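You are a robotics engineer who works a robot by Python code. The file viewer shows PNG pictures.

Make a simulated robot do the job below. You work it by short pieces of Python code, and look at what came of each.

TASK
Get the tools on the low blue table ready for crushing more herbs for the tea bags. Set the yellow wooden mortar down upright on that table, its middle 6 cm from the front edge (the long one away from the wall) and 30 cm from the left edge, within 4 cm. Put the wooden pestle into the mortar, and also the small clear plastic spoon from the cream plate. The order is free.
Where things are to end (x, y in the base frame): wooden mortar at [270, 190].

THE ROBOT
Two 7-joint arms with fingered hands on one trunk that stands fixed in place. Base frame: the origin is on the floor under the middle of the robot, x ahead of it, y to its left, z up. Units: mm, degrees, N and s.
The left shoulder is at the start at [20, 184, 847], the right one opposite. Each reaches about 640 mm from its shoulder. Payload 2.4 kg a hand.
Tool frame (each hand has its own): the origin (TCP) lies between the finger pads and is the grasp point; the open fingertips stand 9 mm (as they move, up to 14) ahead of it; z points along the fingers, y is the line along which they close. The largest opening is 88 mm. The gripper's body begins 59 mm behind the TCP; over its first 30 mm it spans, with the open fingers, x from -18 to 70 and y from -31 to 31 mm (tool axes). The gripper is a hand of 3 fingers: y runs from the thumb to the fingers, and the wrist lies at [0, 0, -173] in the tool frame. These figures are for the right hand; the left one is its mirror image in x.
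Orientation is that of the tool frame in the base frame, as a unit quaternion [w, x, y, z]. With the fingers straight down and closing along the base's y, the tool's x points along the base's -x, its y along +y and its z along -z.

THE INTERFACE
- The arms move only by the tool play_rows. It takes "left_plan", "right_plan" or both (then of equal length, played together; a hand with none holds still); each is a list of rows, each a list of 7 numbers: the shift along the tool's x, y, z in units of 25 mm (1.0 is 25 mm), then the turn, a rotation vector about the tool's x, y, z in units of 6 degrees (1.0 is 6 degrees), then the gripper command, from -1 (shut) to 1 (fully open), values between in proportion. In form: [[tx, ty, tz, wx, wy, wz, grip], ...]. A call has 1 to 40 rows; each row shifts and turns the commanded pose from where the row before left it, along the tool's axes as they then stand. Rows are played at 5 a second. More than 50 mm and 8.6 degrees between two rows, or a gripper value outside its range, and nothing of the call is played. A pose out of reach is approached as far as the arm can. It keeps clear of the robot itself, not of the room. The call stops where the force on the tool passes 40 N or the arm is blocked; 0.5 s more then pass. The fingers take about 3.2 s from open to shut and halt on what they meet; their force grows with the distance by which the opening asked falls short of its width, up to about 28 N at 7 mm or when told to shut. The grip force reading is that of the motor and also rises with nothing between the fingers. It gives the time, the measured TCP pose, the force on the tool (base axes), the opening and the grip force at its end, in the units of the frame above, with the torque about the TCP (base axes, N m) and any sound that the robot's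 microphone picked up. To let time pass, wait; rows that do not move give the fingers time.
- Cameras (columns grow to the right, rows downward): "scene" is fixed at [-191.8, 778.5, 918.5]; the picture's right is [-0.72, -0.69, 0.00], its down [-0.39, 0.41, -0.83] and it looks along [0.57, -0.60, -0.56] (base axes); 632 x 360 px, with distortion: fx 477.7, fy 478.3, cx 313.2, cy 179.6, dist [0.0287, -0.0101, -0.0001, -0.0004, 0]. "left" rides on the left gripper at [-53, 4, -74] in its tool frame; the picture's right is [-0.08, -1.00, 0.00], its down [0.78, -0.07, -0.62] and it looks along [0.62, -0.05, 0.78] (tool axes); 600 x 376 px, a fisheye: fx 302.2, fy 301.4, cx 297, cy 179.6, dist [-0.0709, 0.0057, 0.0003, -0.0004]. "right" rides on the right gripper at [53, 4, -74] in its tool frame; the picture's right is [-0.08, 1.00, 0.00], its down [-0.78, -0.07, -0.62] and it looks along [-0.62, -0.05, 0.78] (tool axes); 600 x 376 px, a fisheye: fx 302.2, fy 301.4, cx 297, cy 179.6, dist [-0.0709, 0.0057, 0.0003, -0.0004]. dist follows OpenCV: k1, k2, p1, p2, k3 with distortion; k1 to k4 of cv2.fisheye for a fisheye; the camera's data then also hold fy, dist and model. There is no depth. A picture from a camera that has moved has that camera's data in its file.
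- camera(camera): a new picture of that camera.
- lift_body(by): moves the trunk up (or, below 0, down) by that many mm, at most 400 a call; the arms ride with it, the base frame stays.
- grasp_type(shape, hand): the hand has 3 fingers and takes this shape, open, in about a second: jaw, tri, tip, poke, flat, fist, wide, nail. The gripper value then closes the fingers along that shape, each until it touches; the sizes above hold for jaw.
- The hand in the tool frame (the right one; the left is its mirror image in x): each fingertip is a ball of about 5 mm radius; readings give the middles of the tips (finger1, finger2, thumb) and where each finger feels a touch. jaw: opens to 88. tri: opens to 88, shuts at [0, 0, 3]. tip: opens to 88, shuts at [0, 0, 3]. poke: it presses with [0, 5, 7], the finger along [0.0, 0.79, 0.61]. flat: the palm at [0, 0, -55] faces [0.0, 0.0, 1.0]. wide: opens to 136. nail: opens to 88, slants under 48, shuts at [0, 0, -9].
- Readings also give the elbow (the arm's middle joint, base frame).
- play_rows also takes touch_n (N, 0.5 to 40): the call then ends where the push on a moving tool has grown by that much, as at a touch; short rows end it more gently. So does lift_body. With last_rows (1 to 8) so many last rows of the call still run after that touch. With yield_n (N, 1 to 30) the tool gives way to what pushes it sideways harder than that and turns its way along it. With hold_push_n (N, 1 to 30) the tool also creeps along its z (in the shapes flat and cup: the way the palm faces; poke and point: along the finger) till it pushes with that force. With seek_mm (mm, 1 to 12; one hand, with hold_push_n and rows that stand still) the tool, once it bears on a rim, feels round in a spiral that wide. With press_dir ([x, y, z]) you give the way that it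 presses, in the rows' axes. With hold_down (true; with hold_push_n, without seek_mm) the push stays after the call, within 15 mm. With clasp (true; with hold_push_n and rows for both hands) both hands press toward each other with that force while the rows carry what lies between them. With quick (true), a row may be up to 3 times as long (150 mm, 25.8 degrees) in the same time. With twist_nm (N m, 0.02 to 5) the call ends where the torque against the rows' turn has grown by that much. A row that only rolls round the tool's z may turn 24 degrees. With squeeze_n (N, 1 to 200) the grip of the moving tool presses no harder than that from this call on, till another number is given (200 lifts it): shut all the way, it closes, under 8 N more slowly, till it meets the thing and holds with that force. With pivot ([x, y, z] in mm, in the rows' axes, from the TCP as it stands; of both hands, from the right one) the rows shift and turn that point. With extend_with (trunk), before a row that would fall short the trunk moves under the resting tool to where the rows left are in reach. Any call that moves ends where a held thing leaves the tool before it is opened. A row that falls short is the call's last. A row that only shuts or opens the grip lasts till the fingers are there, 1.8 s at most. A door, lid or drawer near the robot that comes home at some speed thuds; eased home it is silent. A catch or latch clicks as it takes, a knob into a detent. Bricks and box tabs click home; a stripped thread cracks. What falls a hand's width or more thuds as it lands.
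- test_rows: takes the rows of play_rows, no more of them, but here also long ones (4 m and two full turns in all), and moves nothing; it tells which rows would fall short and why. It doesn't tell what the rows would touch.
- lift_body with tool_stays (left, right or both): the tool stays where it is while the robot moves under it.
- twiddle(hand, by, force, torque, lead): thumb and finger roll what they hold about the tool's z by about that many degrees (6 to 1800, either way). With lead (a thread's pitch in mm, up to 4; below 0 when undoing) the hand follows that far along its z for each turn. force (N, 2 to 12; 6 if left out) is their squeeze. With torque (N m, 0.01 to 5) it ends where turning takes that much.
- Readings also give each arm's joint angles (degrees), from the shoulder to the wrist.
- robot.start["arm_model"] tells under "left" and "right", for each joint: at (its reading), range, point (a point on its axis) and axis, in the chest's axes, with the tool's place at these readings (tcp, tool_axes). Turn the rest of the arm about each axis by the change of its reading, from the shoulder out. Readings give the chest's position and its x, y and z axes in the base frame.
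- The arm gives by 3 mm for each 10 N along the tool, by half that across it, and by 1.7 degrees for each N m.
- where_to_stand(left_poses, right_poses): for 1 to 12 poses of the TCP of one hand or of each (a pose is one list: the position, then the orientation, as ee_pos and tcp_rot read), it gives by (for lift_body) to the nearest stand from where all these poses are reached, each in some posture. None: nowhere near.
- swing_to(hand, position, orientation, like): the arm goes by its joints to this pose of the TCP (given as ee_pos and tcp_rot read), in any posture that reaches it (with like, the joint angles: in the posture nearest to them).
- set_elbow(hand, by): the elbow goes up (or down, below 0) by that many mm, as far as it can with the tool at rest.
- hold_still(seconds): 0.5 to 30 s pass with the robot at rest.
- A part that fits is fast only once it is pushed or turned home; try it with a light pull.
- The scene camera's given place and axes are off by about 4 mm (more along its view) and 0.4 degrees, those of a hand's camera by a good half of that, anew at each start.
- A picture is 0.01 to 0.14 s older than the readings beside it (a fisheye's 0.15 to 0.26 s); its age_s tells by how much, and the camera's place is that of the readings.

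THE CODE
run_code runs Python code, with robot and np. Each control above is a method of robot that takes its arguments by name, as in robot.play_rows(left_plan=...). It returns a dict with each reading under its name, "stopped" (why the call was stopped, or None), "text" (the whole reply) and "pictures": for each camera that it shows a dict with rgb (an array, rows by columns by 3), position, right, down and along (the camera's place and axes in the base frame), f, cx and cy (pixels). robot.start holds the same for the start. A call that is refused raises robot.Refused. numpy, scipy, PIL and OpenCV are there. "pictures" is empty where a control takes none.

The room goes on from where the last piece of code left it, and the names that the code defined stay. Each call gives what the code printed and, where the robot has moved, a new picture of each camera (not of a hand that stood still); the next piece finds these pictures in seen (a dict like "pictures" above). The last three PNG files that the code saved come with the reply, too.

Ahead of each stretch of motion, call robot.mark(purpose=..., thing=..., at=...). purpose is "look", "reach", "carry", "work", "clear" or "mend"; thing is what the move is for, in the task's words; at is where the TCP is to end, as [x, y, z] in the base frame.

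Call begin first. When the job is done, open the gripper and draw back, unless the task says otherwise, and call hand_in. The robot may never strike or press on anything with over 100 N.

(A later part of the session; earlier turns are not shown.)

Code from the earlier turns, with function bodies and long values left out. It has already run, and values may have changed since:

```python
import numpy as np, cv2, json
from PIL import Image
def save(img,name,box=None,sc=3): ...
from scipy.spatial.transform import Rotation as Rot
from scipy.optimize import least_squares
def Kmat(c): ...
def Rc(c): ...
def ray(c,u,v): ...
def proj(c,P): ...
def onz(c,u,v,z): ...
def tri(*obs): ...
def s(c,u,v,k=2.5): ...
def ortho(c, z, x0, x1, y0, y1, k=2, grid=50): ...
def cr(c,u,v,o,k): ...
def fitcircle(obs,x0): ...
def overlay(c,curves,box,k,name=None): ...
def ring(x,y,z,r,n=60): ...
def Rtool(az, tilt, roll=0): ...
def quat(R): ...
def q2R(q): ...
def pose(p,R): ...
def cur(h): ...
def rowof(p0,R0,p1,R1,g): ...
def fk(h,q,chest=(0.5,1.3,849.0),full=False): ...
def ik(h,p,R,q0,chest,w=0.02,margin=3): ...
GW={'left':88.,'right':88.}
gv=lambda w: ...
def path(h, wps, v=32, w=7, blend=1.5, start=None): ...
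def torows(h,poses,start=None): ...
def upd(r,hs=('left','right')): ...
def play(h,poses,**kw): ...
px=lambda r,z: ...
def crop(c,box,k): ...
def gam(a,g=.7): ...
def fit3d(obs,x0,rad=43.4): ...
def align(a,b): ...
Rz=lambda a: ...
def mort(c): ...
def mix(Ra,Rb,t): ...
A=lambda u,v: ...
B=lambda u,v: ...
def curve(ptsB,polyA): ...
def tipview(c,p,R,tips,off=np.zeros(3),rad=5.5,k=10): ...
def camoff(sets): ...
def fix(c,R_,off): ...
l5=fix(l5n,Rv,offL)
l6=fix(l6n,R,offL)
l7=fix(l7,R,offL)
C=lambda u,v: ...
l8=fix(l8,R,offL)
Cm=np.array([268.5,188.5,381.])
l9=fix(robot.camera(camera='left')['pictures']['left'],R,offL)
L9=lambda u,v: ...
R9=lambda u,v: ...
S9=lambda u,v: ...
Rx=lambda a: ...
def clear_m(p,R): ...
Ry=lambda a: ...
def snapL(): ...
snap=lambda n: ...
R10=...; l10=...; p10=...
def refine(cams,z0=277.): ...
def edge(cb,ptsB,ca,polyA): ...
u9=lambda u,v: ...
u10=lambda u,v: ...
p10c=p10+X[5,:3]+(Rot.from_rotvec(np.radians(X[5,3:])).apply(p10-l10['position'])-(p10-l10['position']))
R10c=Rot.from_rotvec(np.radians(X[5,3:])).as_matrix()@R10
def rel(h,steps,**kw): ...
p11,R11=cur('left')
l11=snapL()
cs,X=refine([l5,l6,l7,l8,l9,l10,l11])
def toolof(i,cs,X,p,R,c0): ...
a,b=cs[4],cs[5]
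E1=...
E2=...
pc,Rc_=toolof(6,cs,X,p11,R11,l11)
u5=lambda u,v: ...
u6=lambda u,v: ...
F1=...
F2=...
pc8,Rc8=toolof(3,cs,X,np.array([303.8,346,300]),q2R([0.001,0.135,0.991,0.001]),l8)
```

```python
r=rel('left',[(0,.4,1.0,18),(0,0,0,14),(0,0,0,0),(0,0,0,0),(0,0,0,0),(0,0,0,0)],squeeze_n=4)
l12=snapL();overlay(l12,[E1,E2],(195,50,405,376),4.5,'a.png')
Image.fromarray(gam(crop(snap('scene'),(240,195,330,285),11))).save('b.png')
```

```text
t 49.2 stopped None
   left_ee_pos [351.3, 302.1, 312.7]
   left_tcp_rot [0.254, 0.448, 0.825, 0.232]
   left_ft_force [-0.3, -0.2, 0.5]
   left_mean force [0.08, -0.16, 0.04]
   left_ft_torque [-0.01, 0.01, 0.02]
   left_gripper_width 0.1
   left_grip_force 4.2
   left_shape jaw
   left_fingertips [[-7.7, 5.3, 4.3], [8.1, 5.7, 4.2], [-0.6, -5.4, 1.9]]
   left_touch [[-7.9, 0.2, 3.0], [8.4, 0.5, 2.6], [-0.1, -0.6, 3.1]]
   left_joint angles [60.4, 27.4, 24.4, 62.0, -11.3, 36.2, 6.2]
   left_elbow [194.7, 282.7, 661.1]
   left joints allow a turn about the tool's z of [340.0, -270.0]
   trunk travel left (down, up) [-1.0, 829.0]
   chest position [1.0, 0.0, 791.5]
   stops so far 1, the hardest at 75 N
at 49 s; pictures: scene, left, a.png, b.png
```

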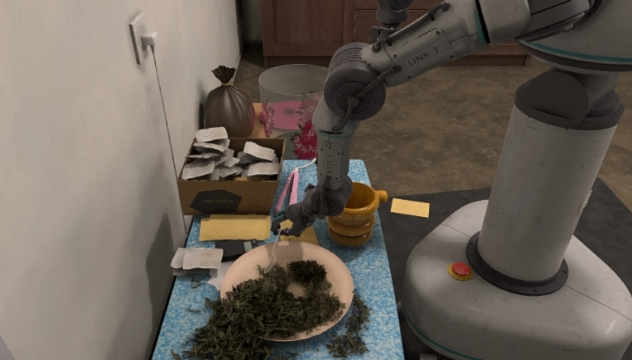

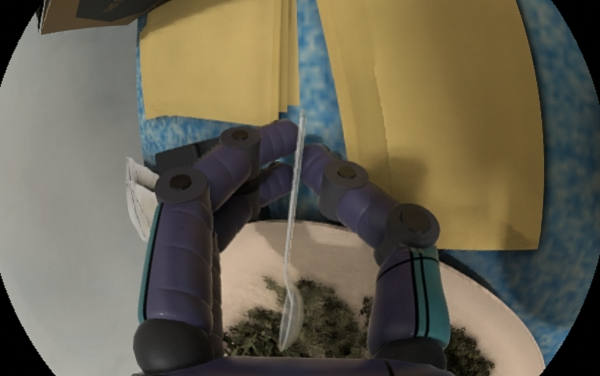

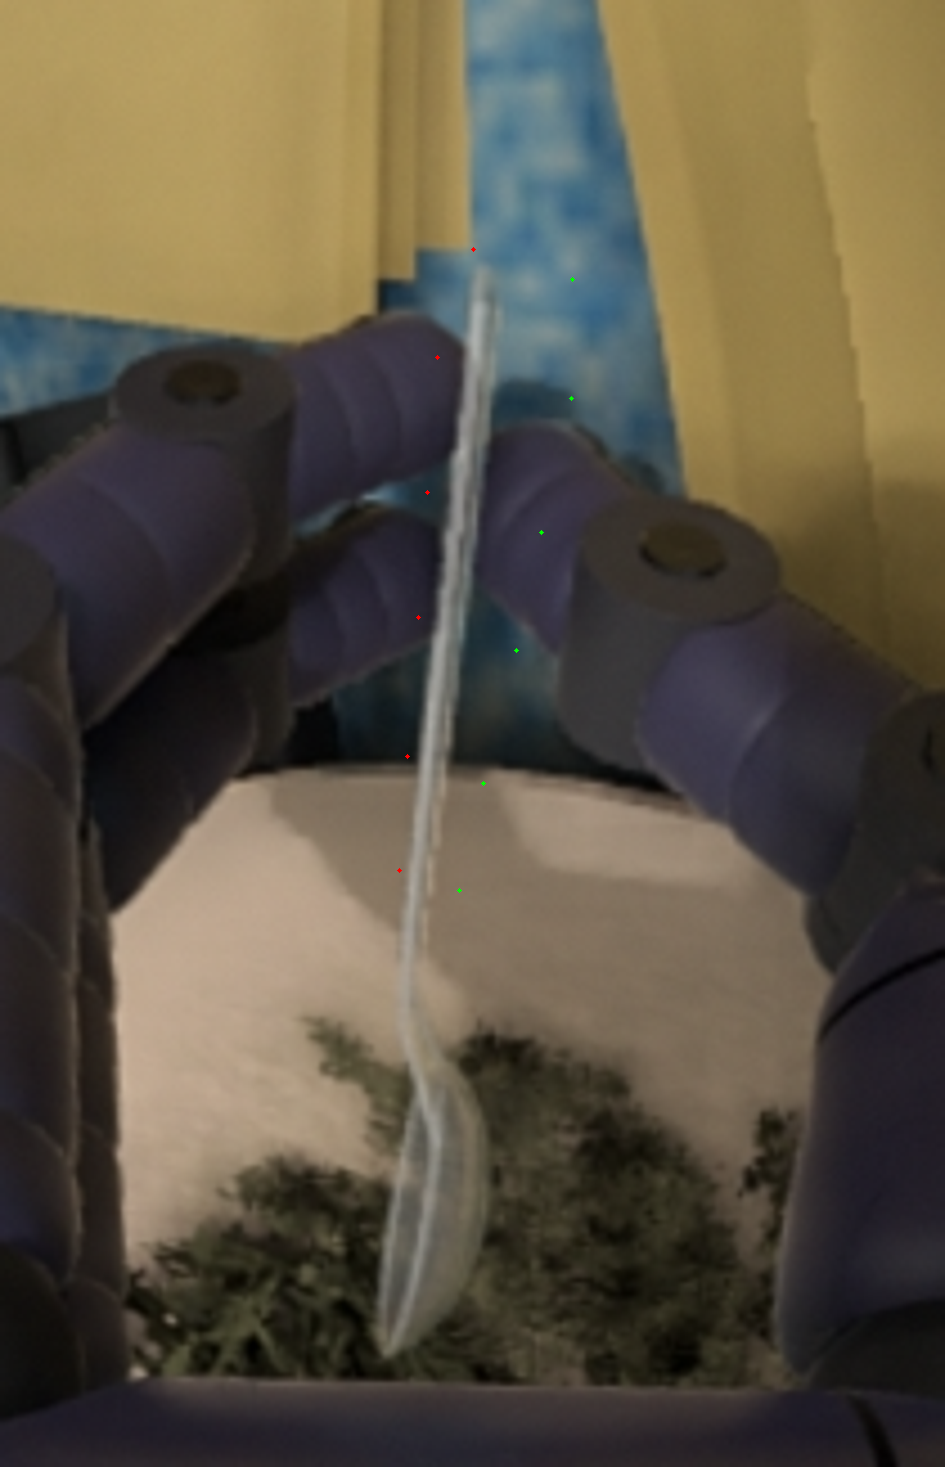

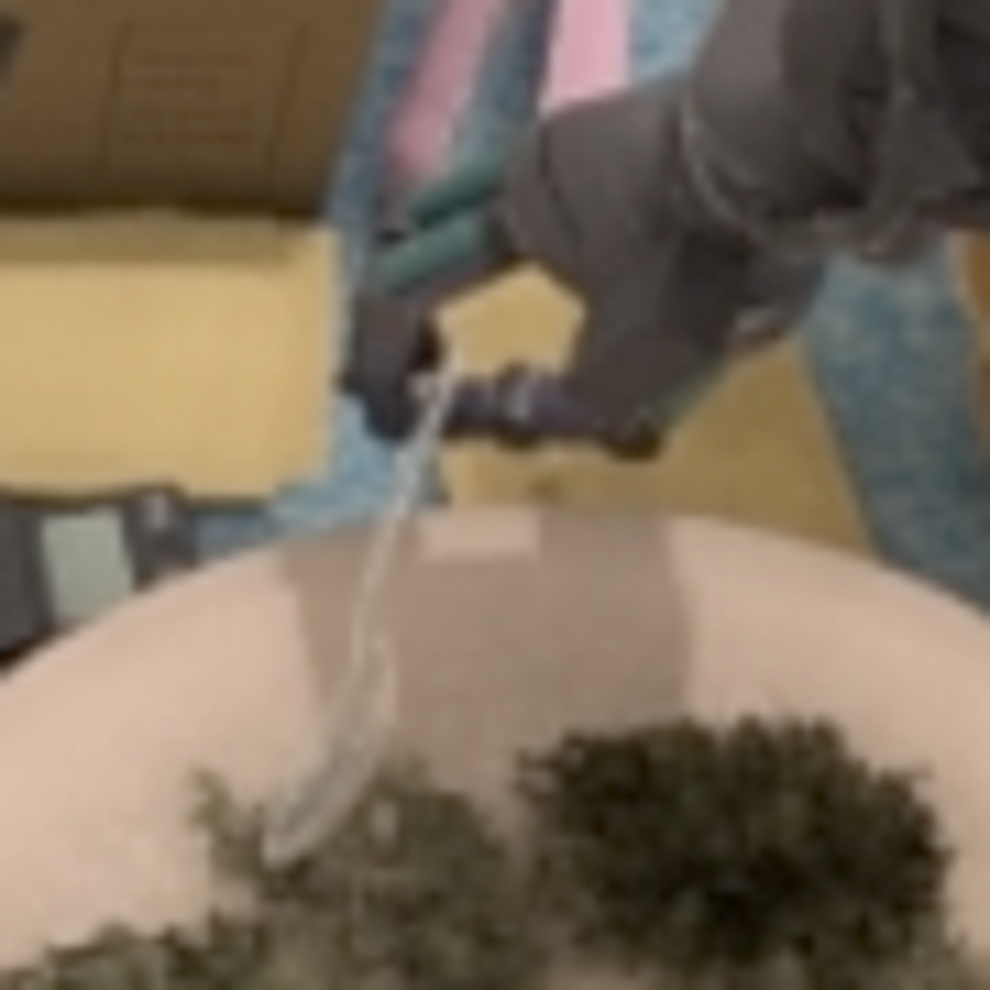

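```python
def tiptool(c,u,v,L=110):
    p,R=cur('left');o,dd=ray(c,u,v);o=R.T@(o-p)-[0,0,3.3];dd=R.T@dd
    b=o@dd;t=-b+np.sqrt(b*b-o@o+L*L);return o+t*dd+[0,0,3.3]
print(tiptool(*cr(l12,387,1355,(195,50),4.5)))
p,R=cur('left')
robot.mark(purpose='carry',thing='small clear plastic spoon',at=[295,160,420])
r=play('left',[(p+[0,0,z],R,0) for z in(3,9,17,25,32,37)])
l13=snapL()
Image.fromarray(np.hstack([crop(l12,(235,90,365,370),5),crop(l13,(235,90,365,370),5)])).save('a.png')
```

```text
[107.7  -0.4 -19. ]
t 50.9 stopped None
   left_ee_pos [351.3, 302.5, 351.4]
   left_tcp_rot [0.255, 0.449, 0.824, 0.232]
   left_ft_force [0.3, 0.5, -0.4]
   left_ft_torque [0.0, -0.02, -0.02]
   left_gripper_width 0.1
   left_grip_force 3.6
   left_shape jaw
   left_fingertips [[-7.7, 5.3, 4.3], [8.1, 5.7, 4.2], [-0.6, -5.4, 1.9]]
   left_touch [[-7.6, 0.7, 3.6], [7.3, 1.6, 2.8], [-0.9, -0.3, 2.7]]
   left_joint angles [71.5, 31.7, 21.0, 77.9, -8.8, 41.1, 1.7]
   left_elbow [209.4, 300.4, 697.9]
   left joints allow a turn about the tool's z of [230.0, -270.0]
   trunk travel left (down, up) [-1.0, 829.0]
   chest position [1.0, 0.0, 791.5]
   stops so far 1, the hardest at 75 N
at 51 s; pictures: scene, left, a.png
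```

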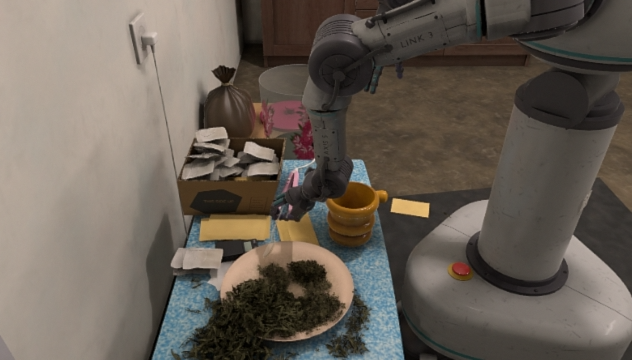

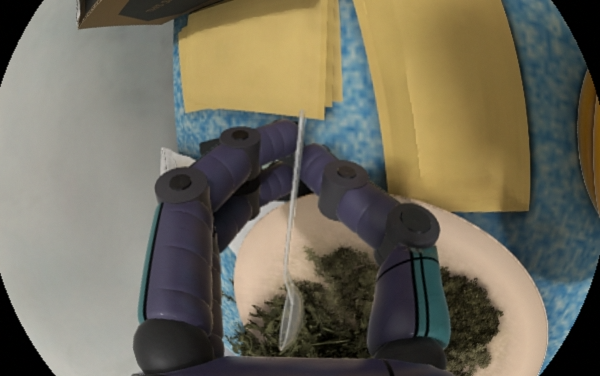

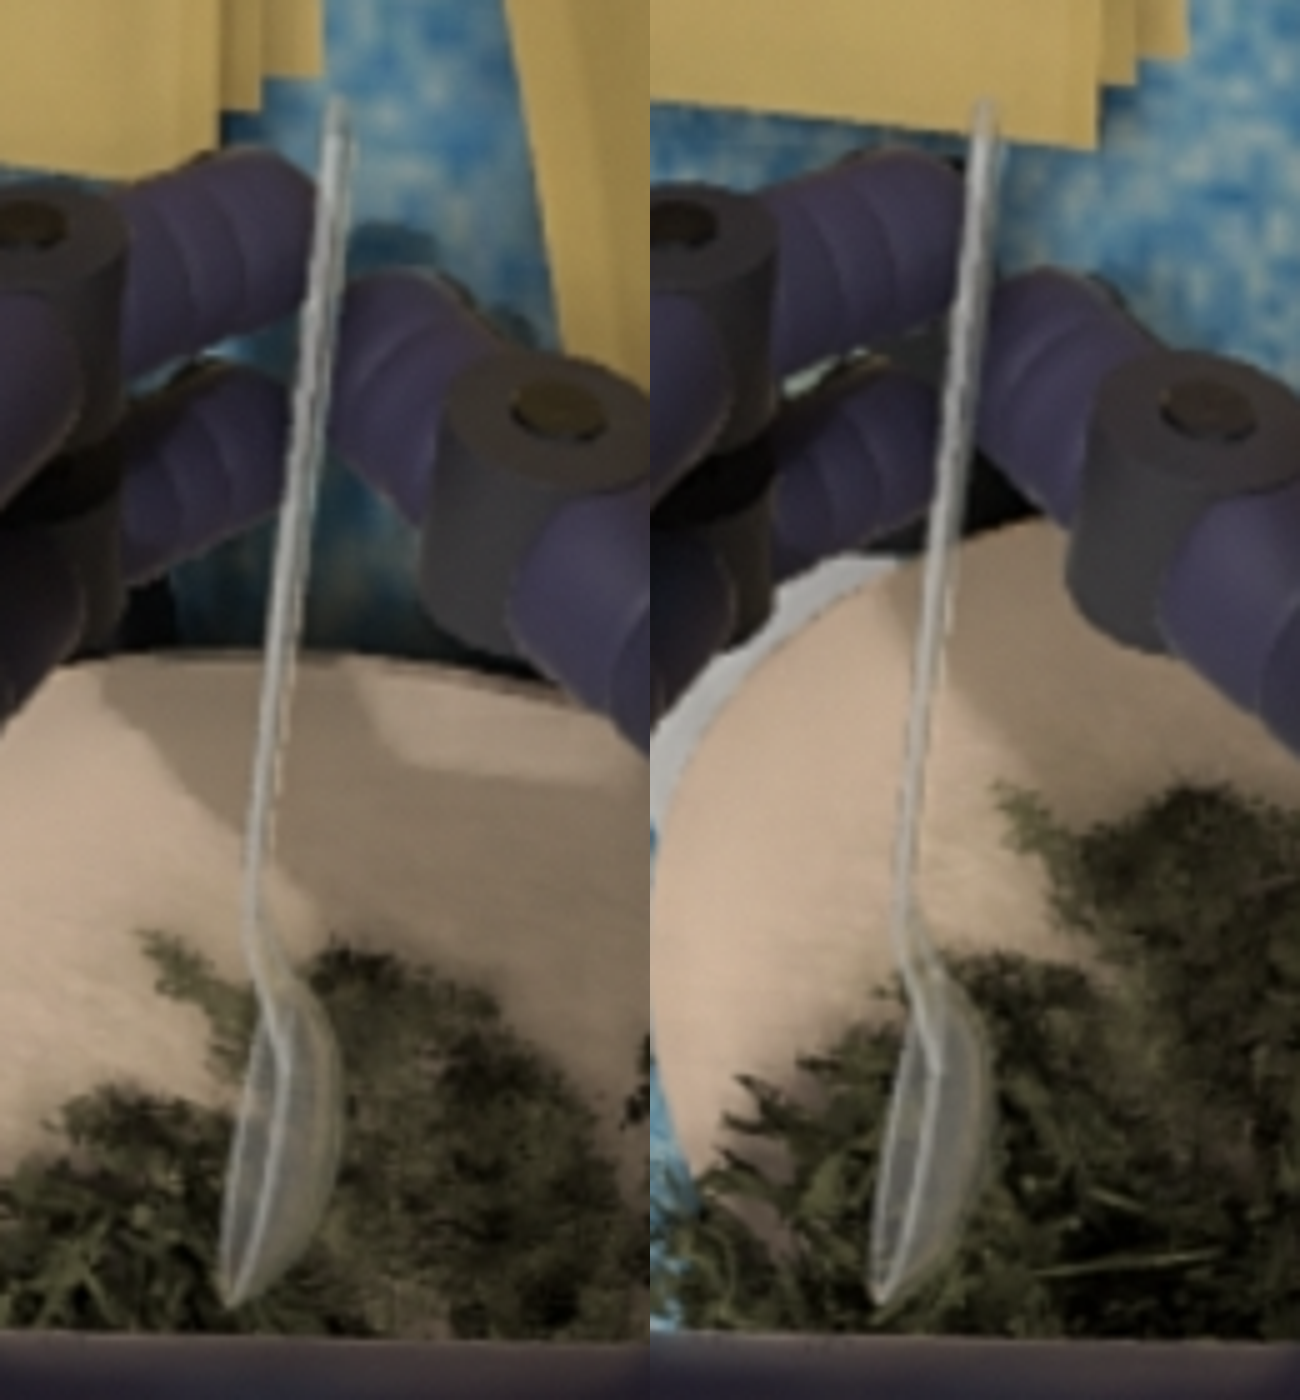

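```python
tipT=np.array([107.7,-.4,-19])
hd=np.array([np.cos(np.radians(-40)),np.sin(np.radians(-40)),0])
Rh=Rot.from_rotvec(hd*np.radians(12)).as_matrix()@Rtool(-40,83)
up=-(Rh@(tipT-[0,0,3.3]));up/=np.linalg.norm(up);print('lean',np.degrees(np.arccos(up[2])),np.degrees(np.arctan2(up[1],up[0])))
ld=np.array([up[0],up[1],0]);ld/=np.linalg.norm(ld)
hv=np.array([Cm[0],Cm[1],396])+2*ld-Rh@tipT
p,R=cur('left')
ps=path('left',[([338,262,452],mix(R,Rh,.3),0),(hv,Rh,0)],v=18,w=5.5,blend=1.5)
print([(round(float(np.linalg.norm((q[0]+q[1]@tipT-Cm)[:2]))),round(float((q[0]+q[1]@tipT)[2]))) for q in ps])
print([clear_m(a,b) for a,b,_ in ps[::4]])
t=robot.test_rows(left_plan=torows('left',ps+[(hv-[0,0,85],Rh,0)]))['text'];print(len(ps),hv,t)
robot.mark(purpose='carry',thing='small clear plastic spoon',at=[float(x) for x in hv+[0,0,-80]])
if t.startswith('every'):
    r=play('left',ps)
    l14=snapL();s14=snap('scene');p,R=cur('left')
    overlay(l14,mort(Cm)[:1]+[[p+R@tipT]],(170,50,430,376),4,'a.png')
    overlay(s14,mort(Cm)[:1]+[[p+R@tipT]],(290,90,420,260),6,'b.png')
```

```text
lean 21.986587370081008 -71.09908330891146
[(203, 344), (201, 349), (195, 358), (189, 368), (182, 379), (174, 389), (166, 398), (154, 403), (139, 403), (122, 400), (104, 398), (86, 396), (66, 394), (46, 394), (26, 394), (10, 395), (1, 396), (2, 396)]
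[{'body': 29.7, 'cam': 40.3, 'axis': 69.0}, {'body': 59.9, 'cam': 76.0, 'axis': 103.2}, {'body': 82.7, 'cam': 109.4, 'axis': 136.6}, {'body': 80.8, 'cam': 118.4, 'axis': 133.9}, {'body': 84.3, 'cam': 121.8, 'axis': 129.2}]
18 [279.9 149.7 498.4] every row is in reach
left fingertips at the last pose, as now bent (base frame): [[287.0, 149.0, 421.0], [287.0, 153.0, 406.0], [279.0, 145.0, 412.0]]
t 54.7 stopped None
   left_ee_pos [281.4, 150.1, 497.3]
   left_tcp_rot [0.645, 0.318, 0.677, -0.155]
   left_ft_force [-0.2, 0.1, 0.6]
   left_ft_torque [0.0, 0.02, 0.03]
   left_gripper_width 0.1
   left_grip_force 4.3
   left_shape jaw
   left_fingertips [[-7.7, 5.3, 4.3], [8.1, 5.7, 4.2], [-0.2, -4.3, 1.3]]
   left_touch [[-7.8, 1.7, 3.2], [7.5, 1.4, 2.7], [-0.3, 0.1, 3.3]]
   left_joint angles [67.0, 54.3, 34.7, 109.7, -85.1, 66.7, 44.5]
   left_elbow [152.4, 370.1, 709.9]
   left joints allow a turn about the tool's z of [220.0, -120.0]
   trunk travel left (down, up) [-1.0, 829.0]
   chest position [1.0, 0.0, 791.2]
   stops so far 1, the hardest at 75 N
at 55 s; pictures: scene, left, a.png, b.png
```

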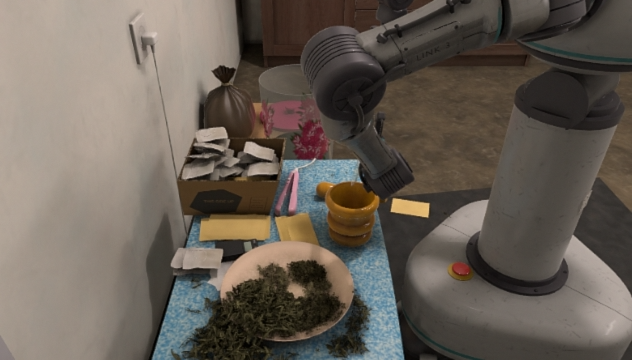

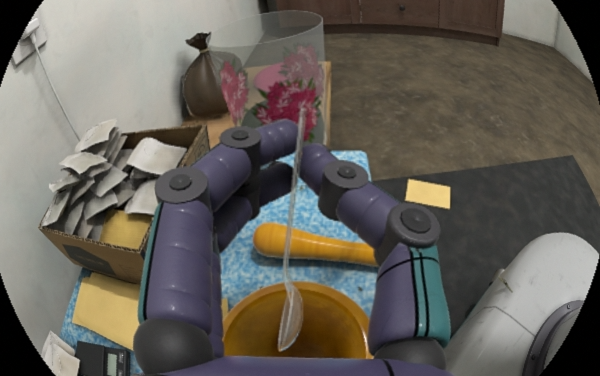

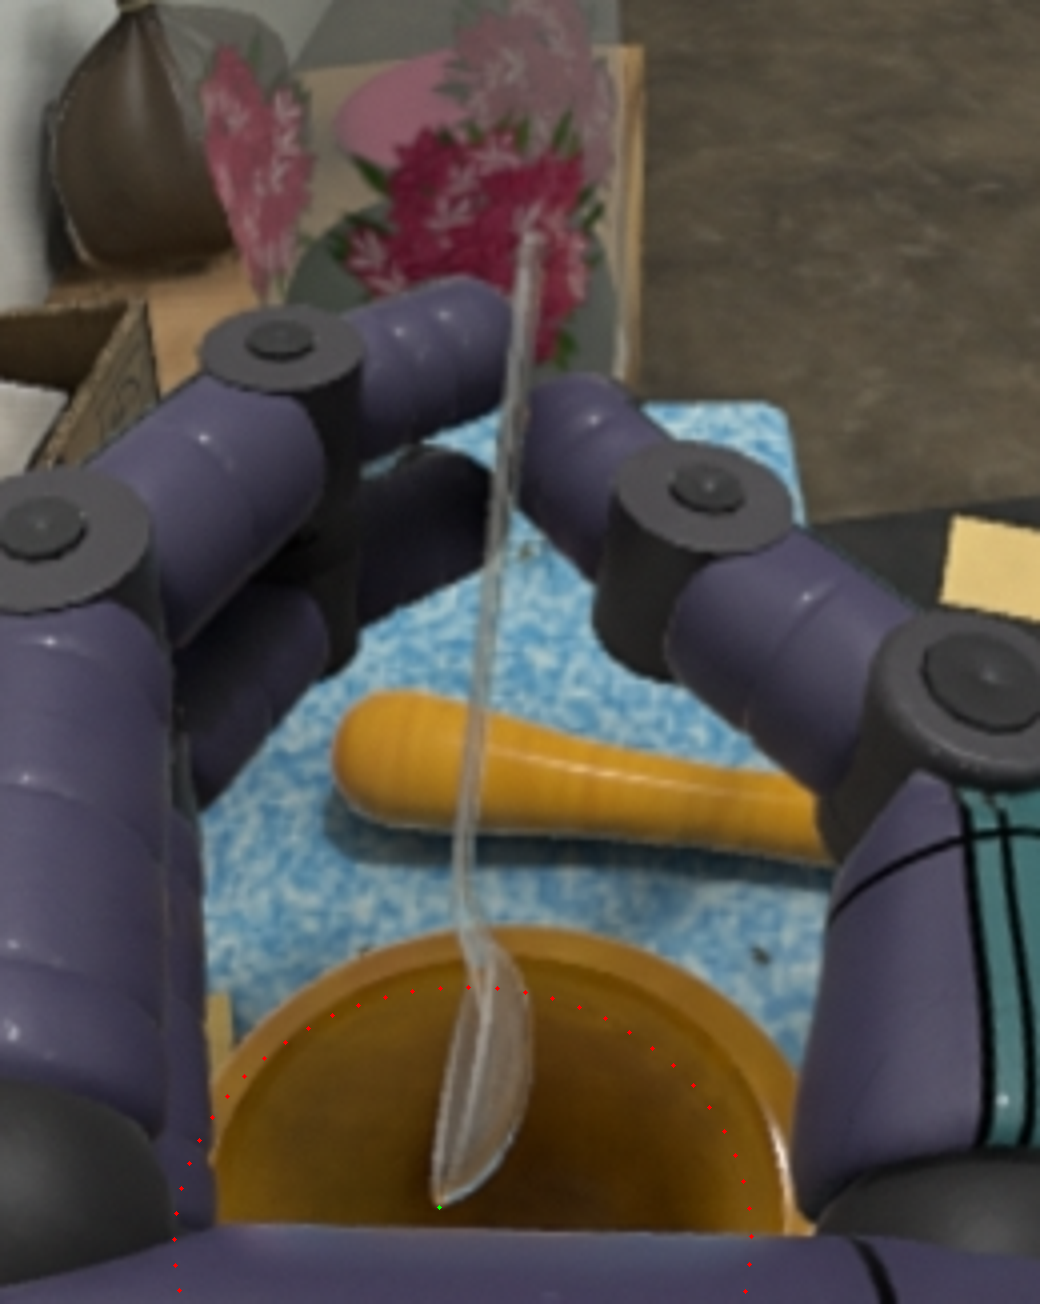

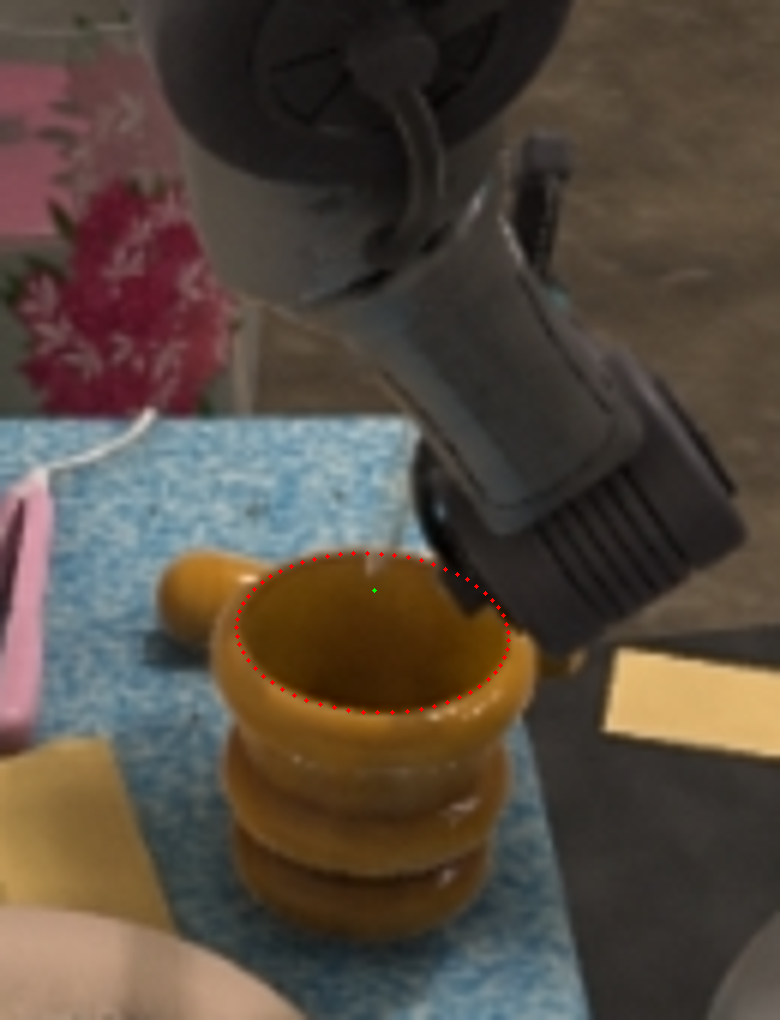

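```python
p,R=cur('left');tip=p+R@tipT
Rh2=Rot.from_rotvec(hd*np.radians(12)).as_matrix()@Rtool(-40,77)
tf=np.array([tip[0]-1,tip[1]-4,319]);pf=tf-Rh2@tipT;print(tip,pf,clear_m(pf,Rh2))
ts=np.cumsum([5,7,7,7,7,7,7,6,5,4,3,3,2,2,2,2]);ts=ts/ts[-1]
r=play('left',[(p+(pf-p)*t,mix(R,Rh2,t),0) for t in ts],touch_n=1.8)
l15=snapL();s15=snap('scene');r15=snap('right');p,R=cur('left');print(p+R@tipT)
overlay(l15,[[p+R@tipT]],(170,50,430,376),4,'a.png')
Image.fromarray(gam(crop(s15,(290,130,420,260),7))).save('b.png')
Image.fromarray(gam(crop(r15,(370,0,560,110),7))).save('c.png')
```

```text
[270.2 186.4 394.8] [288.7 139.2 417.5] {'body': 11.3, 'cam': 47.3, 'axis': 56.5}
t 59.0 stopped None
   left_ee_pos [289.1, 139.4, 417.7]
   left_tcp_rot [0.611, 0.328, 0.708, -0.134]
   left_ft_force [0.6, 0.2, 0.2]
   left_ft_torque [-0.03, -0.01, -0.01]
   left_gripper_width 0.1
   left_grip_force 4.3
   left_shape jaw
   left_fingertips [[-7.7, 5.3, 4.3], [8.1, 5.7, 4.2], [-0.2, -4.3, 1.3]]
   left_touch [[-8.8, 1.1, 2.9], [7.6, 1.1, 2.8], [0.2, 0.2, 3.1]]
   left_joint angles [54.6, 40.2, 37.9, 88.9, -78.3, 68.5, 49.5]
   left_elbow [164.3, 327.4, 658.3]
   left joints allow a turn about the tool's z of [270.0, -120.0]
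   trunk travel left (down, up) [-1.0, 829.0]
   chest position [1.0, 0.0, 791.1]
   stops so far 1, the hardest at 75 N
[270.  182.7 319.1]
at 59 s; pictures: scene, left, a.png, b.png, c.png
```

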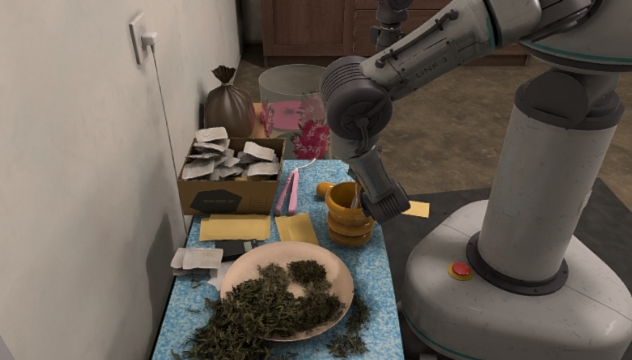

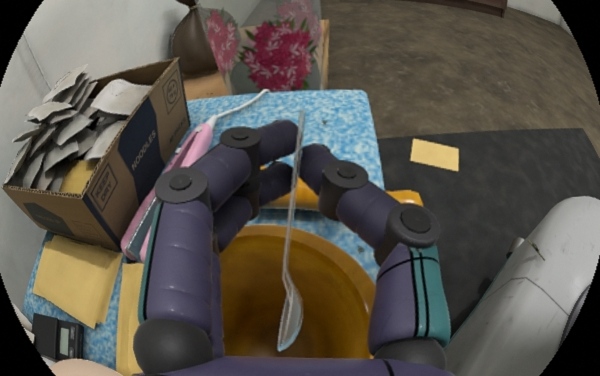

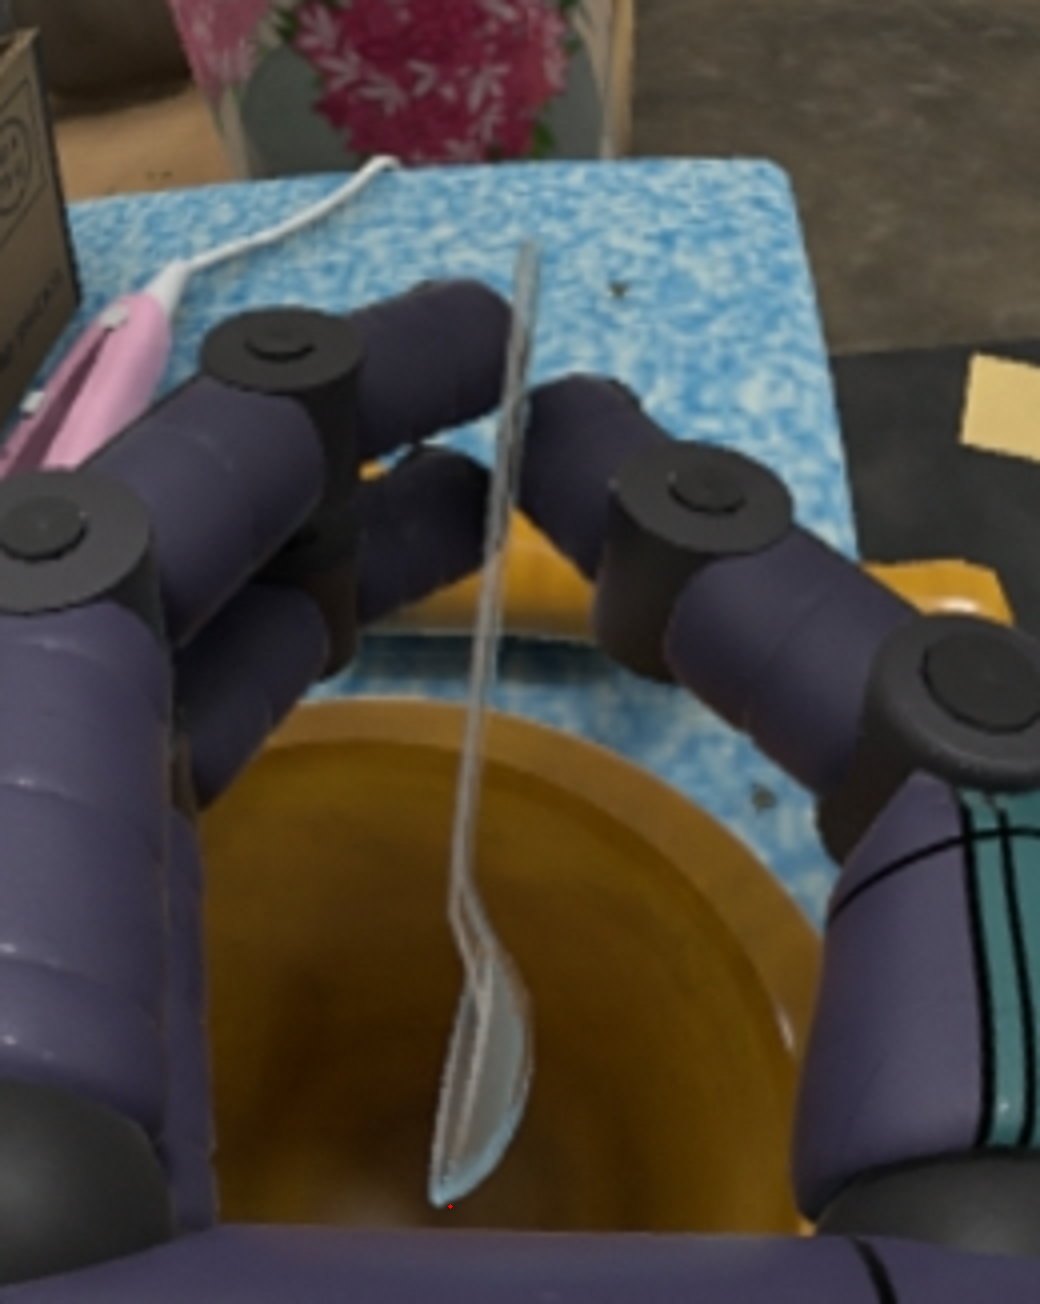

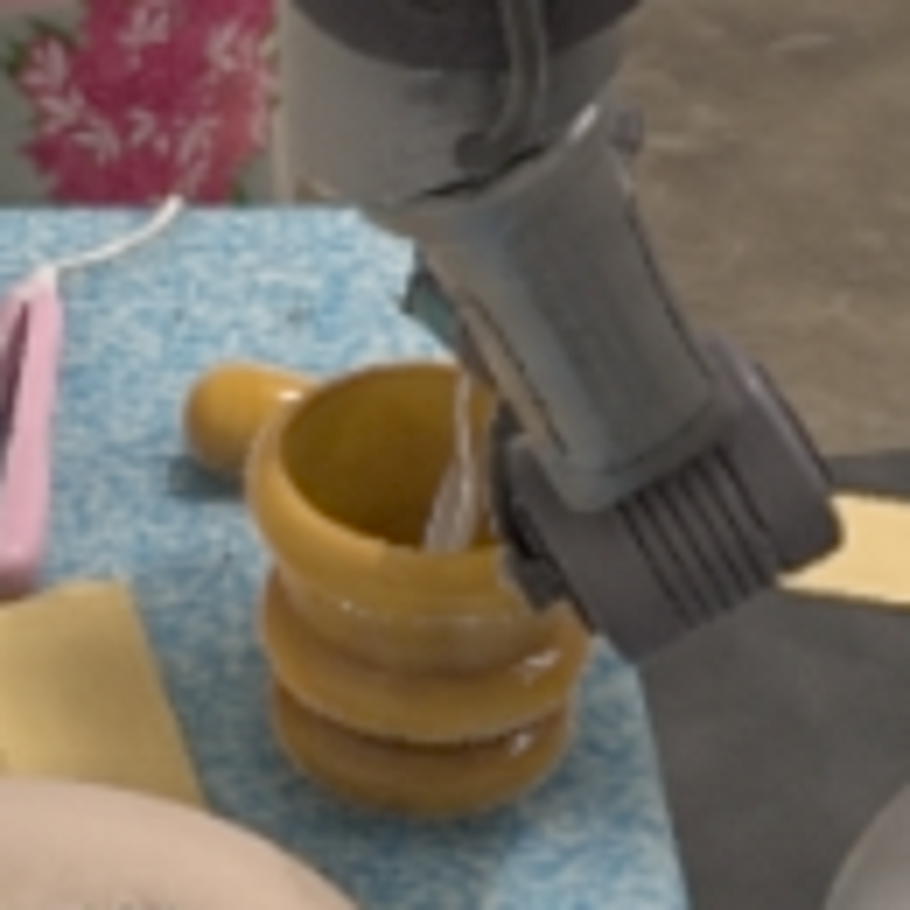

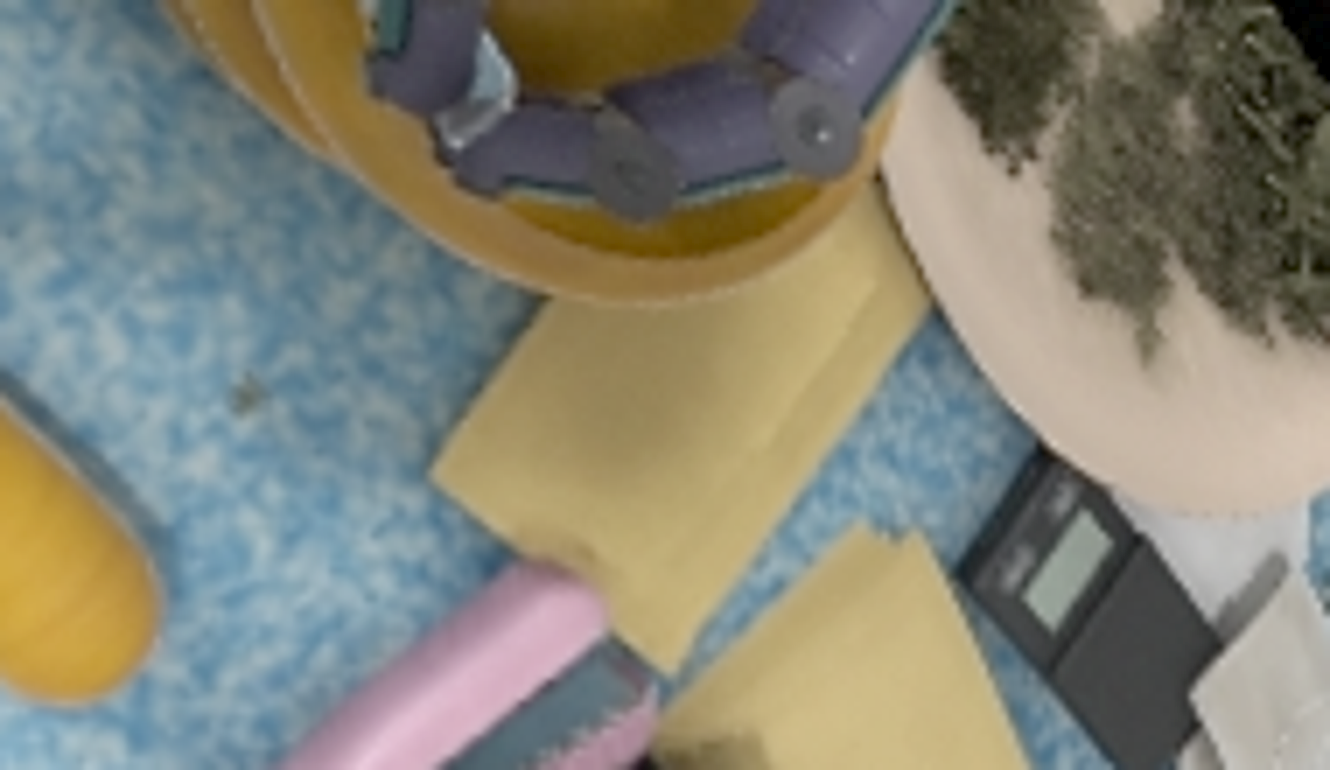

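```python
p,R=cur('left')
r=play('left',[(p-[0,0,z],R,0) for z in(2,4,6,8)],touch_n=1.8)
p,R=cur('left')
robot.mark(purpose='clear',thing='small clear plastic spoon',at=[float(x) for x in p+[0,0,60]])
r=rel('left',[(0,0,0,g) for g in(5,10,16,22,28,34)])
l16=snapL();s16=snap('scene');r16=snap('right')
Image.fromarray(crop(l16,(170,50,430,376),4)).save('a.png')
Image.fromarray(gam(crop(s16,(290,130,420,260),7))).save('b.png')
Image.fromarray(gam(crop(r16,(370,0,560,110),7))).save('c.png')
```

```text
t 60.1 stopped None
   left_ee_pos [289.8, 138.9, 410.5]
   left_tcp_rot [0.607, 0.331, 0.709, -0.136]
   left_ft_force [-0.5, 0.6, 0.2]
   left_ft_torque [-0.03, -0.01, 0.01]
   left_gripper_width 0.1
   left_grip_force 4.5
   left_shape jaw
   left_fingertips [[-7.7, 5.3, 4.3], [8.1, 5.7, 4.2], [-0.2, -4.3, 1.3]]
   left_touch [[-8.0, 1.0, 3.8], [8.5, 1.8, 3.1], [0.3, 0.5, 3.2]]
   left_joint angles [53.4, 39.0, 38.0, 86.6, -78.0, 68.5, 50.4]
   left_elbow [166.2, 321.9, 654.8]
   left joints allow a turn about the tool's z of [270.0, -120.0]
   trunk travel left (down, up) [-1.0, 829.0]
   chest position [1.0, 0.0, 791.1]
   stops so far 1, the hardest at 75 N
t 63.7 stopped None
   left_ee_pos [289.9, 139.1, 410.6]
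   left_tcp_rot [0.607, 0.331, 0.709, -0.136]
   left_ft_force [1.2, 0.5, -0.4]
   left_mean force [0.08, 0.01, -0.01]
   left_ft_torque [0.01, 0.0, -0.02]
   left_gripper_width 32.7
   left_grip_force 0.0
   left_shape jaw
   left_fingertips [[-7.9, 21.9, 4.0], [7.4, 21.7, 3.7], [-0.2, -23.1, 3.2]]
   left_joint angles [53.4, 39.0, 38.0, 86.7, -78.0, 68.5, 50.3]
   left_elbow [166.2, 321.9, 654.8]
   left joints allow a turn about the tool's z of [270.0, -120.0]
   trunk travel left (down, up) [-1.0, 829.0]
   chest position [1.0, 0.0, 791.2]
   stops so far 1, the hardest at 75 N
at 64 s; pictures: scene, left, a.png, b.png, c.png
```

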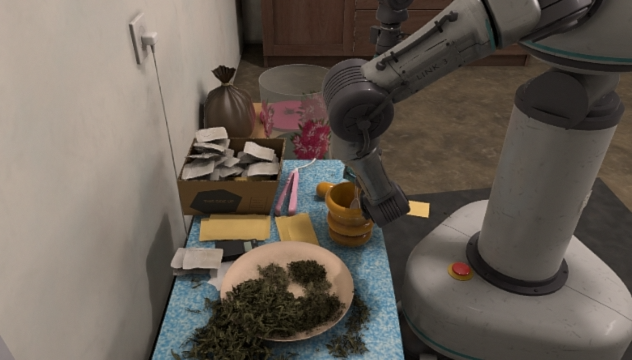

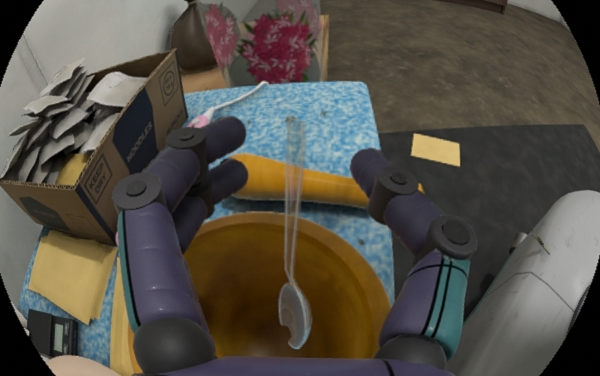

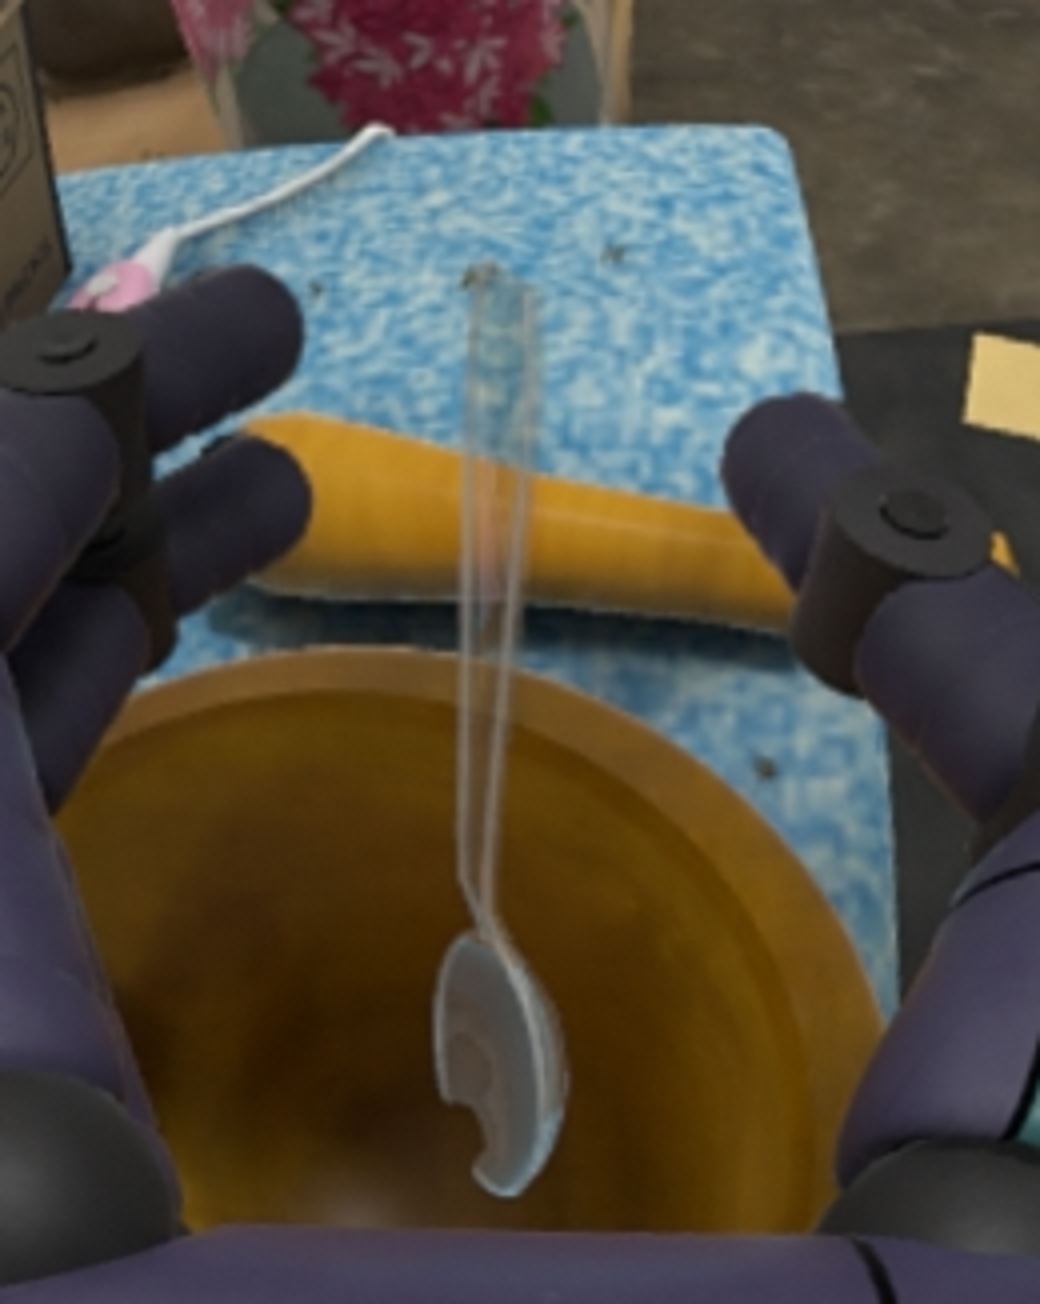

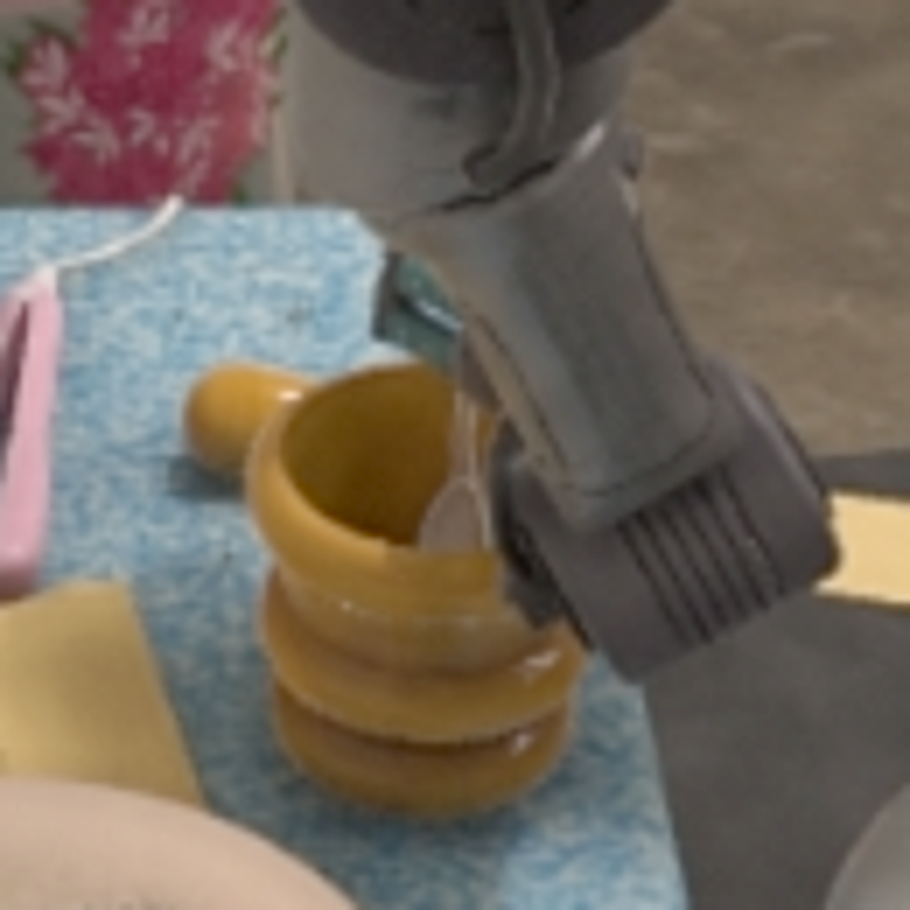

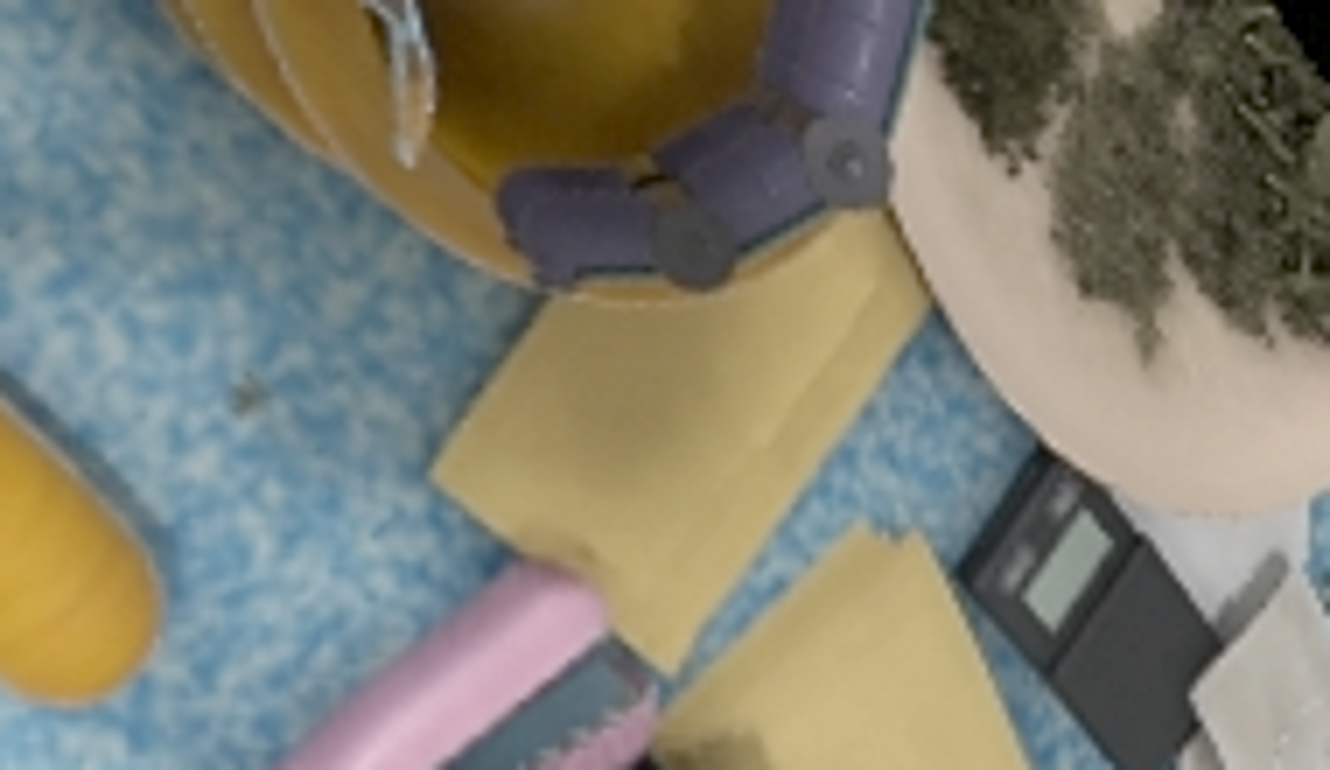

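```python
spTop=tri(cr(l16,503,275,(170,50),4),cr(r16,410,150,(370,0),7));print('spoon top',spTop)
spTop=np.array([294,127,414.]);spLine=np.linspace([268,183,306],spTop,30)
def handpts(w):
    h=w/2+5.5;pts=[]
    for x,sg in((-8,1),(8,1),(0,-1)):
        ch=np.array([[x,sg*h,3],[x,sg*(h+10),-13],[x,sg*40,-35],[x,sg*20,-58]])
        for a,b in zip(ch[:-1],ch[1:]): pts+=[(*q,8) for q in np.linspace(a,b,4)]
    pts+=[(x,y,z,19) for x,y in((0,13),(0,-13),(16,0)) for z in(-75,-90,-105)]+[(x,4,-80,14) for x in(-20,-40,-58)]+[(0,0,z,40) for z in(-140,-175)]
    return np.array(pts)
def clear_pts(obj,p,R,w):
    H=handpts(w);Wp=p+H[:,:3]@R.T
    return round(float((np.linalg.norm(Wp[:,None]-obj[None],axis=2).min(1)-H[:,3]).min()))
mortPts=np.vstack([ring(Cm[0],Cm[1],z,r_,80) for z,r_ in((381,46),(372,53),(355,48),(322,49))])
pa,pb=np.array([283.6,38.1,290]),np.array([414.4,134.1,296]);pd=(pb-pa)/np.linalg.norm(pb-pa)
Rk=Rtool(36.3,31);pk=pa+45*pd-3.3*Rk[:,2];prek=pk-42*Rk[:,2]
p,R=cur('left')
psL=path('left',[(p+[-3,3,62],R,36),([312,55,462],mix(R,Rk,.75),44),(prek,Rk,44)],v=22,w=7,blend=1.2)
print([(clear_pts(spLine,*q),clear_pts(mortPts,*q)) for q in psL])
pr_,Rr_=cur('right');psR=path('right',[([315,-230,590],Rr_,88)],v=38,blend=1.2)
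psR+= [psR[-1]]*(len(psL)-len(psR))
rowsL,rowsR=torows('left',psL),torows('right',psR)
t=robot.test_rows(left_plan=torows('left',psL+[(pk,Rk,44)]),right_plan=rowsR+[[0]*6+[1]])['text'];print(len(psL),pk,t)
```

```text
spoon top (array([298.7, 130.3, 418.1]), [0.7, 0.7])
[(9, 18), (12, 31), (26, 50), (41, 66), (48, 75), (48, 77), (44, 75), (41, 75), (39, 75), (38, 75), (38, 77), (41, 80), (45, 83), (48, 85), (45, 80), (39, 70), (33, 59), (36, 51), (46, 45), (55, 47), (57, 50), (56, 51)]
22 [318.5  63.7 294.5] every row is in reach
left fingertips at the last pose, as now bent (base frame): [[312.0, 87.0, 295.0], [301.0, 79.0, 286.0], [333.0, 47.0, 292.0]]
right fingertips at the last pose, as now bent (base frame): [[307.0, -182.0, 585.0], [323.0, -182.0, 585.0], [315.0, -281.0, 586.0]]
at 64 s; pictures: scene
```

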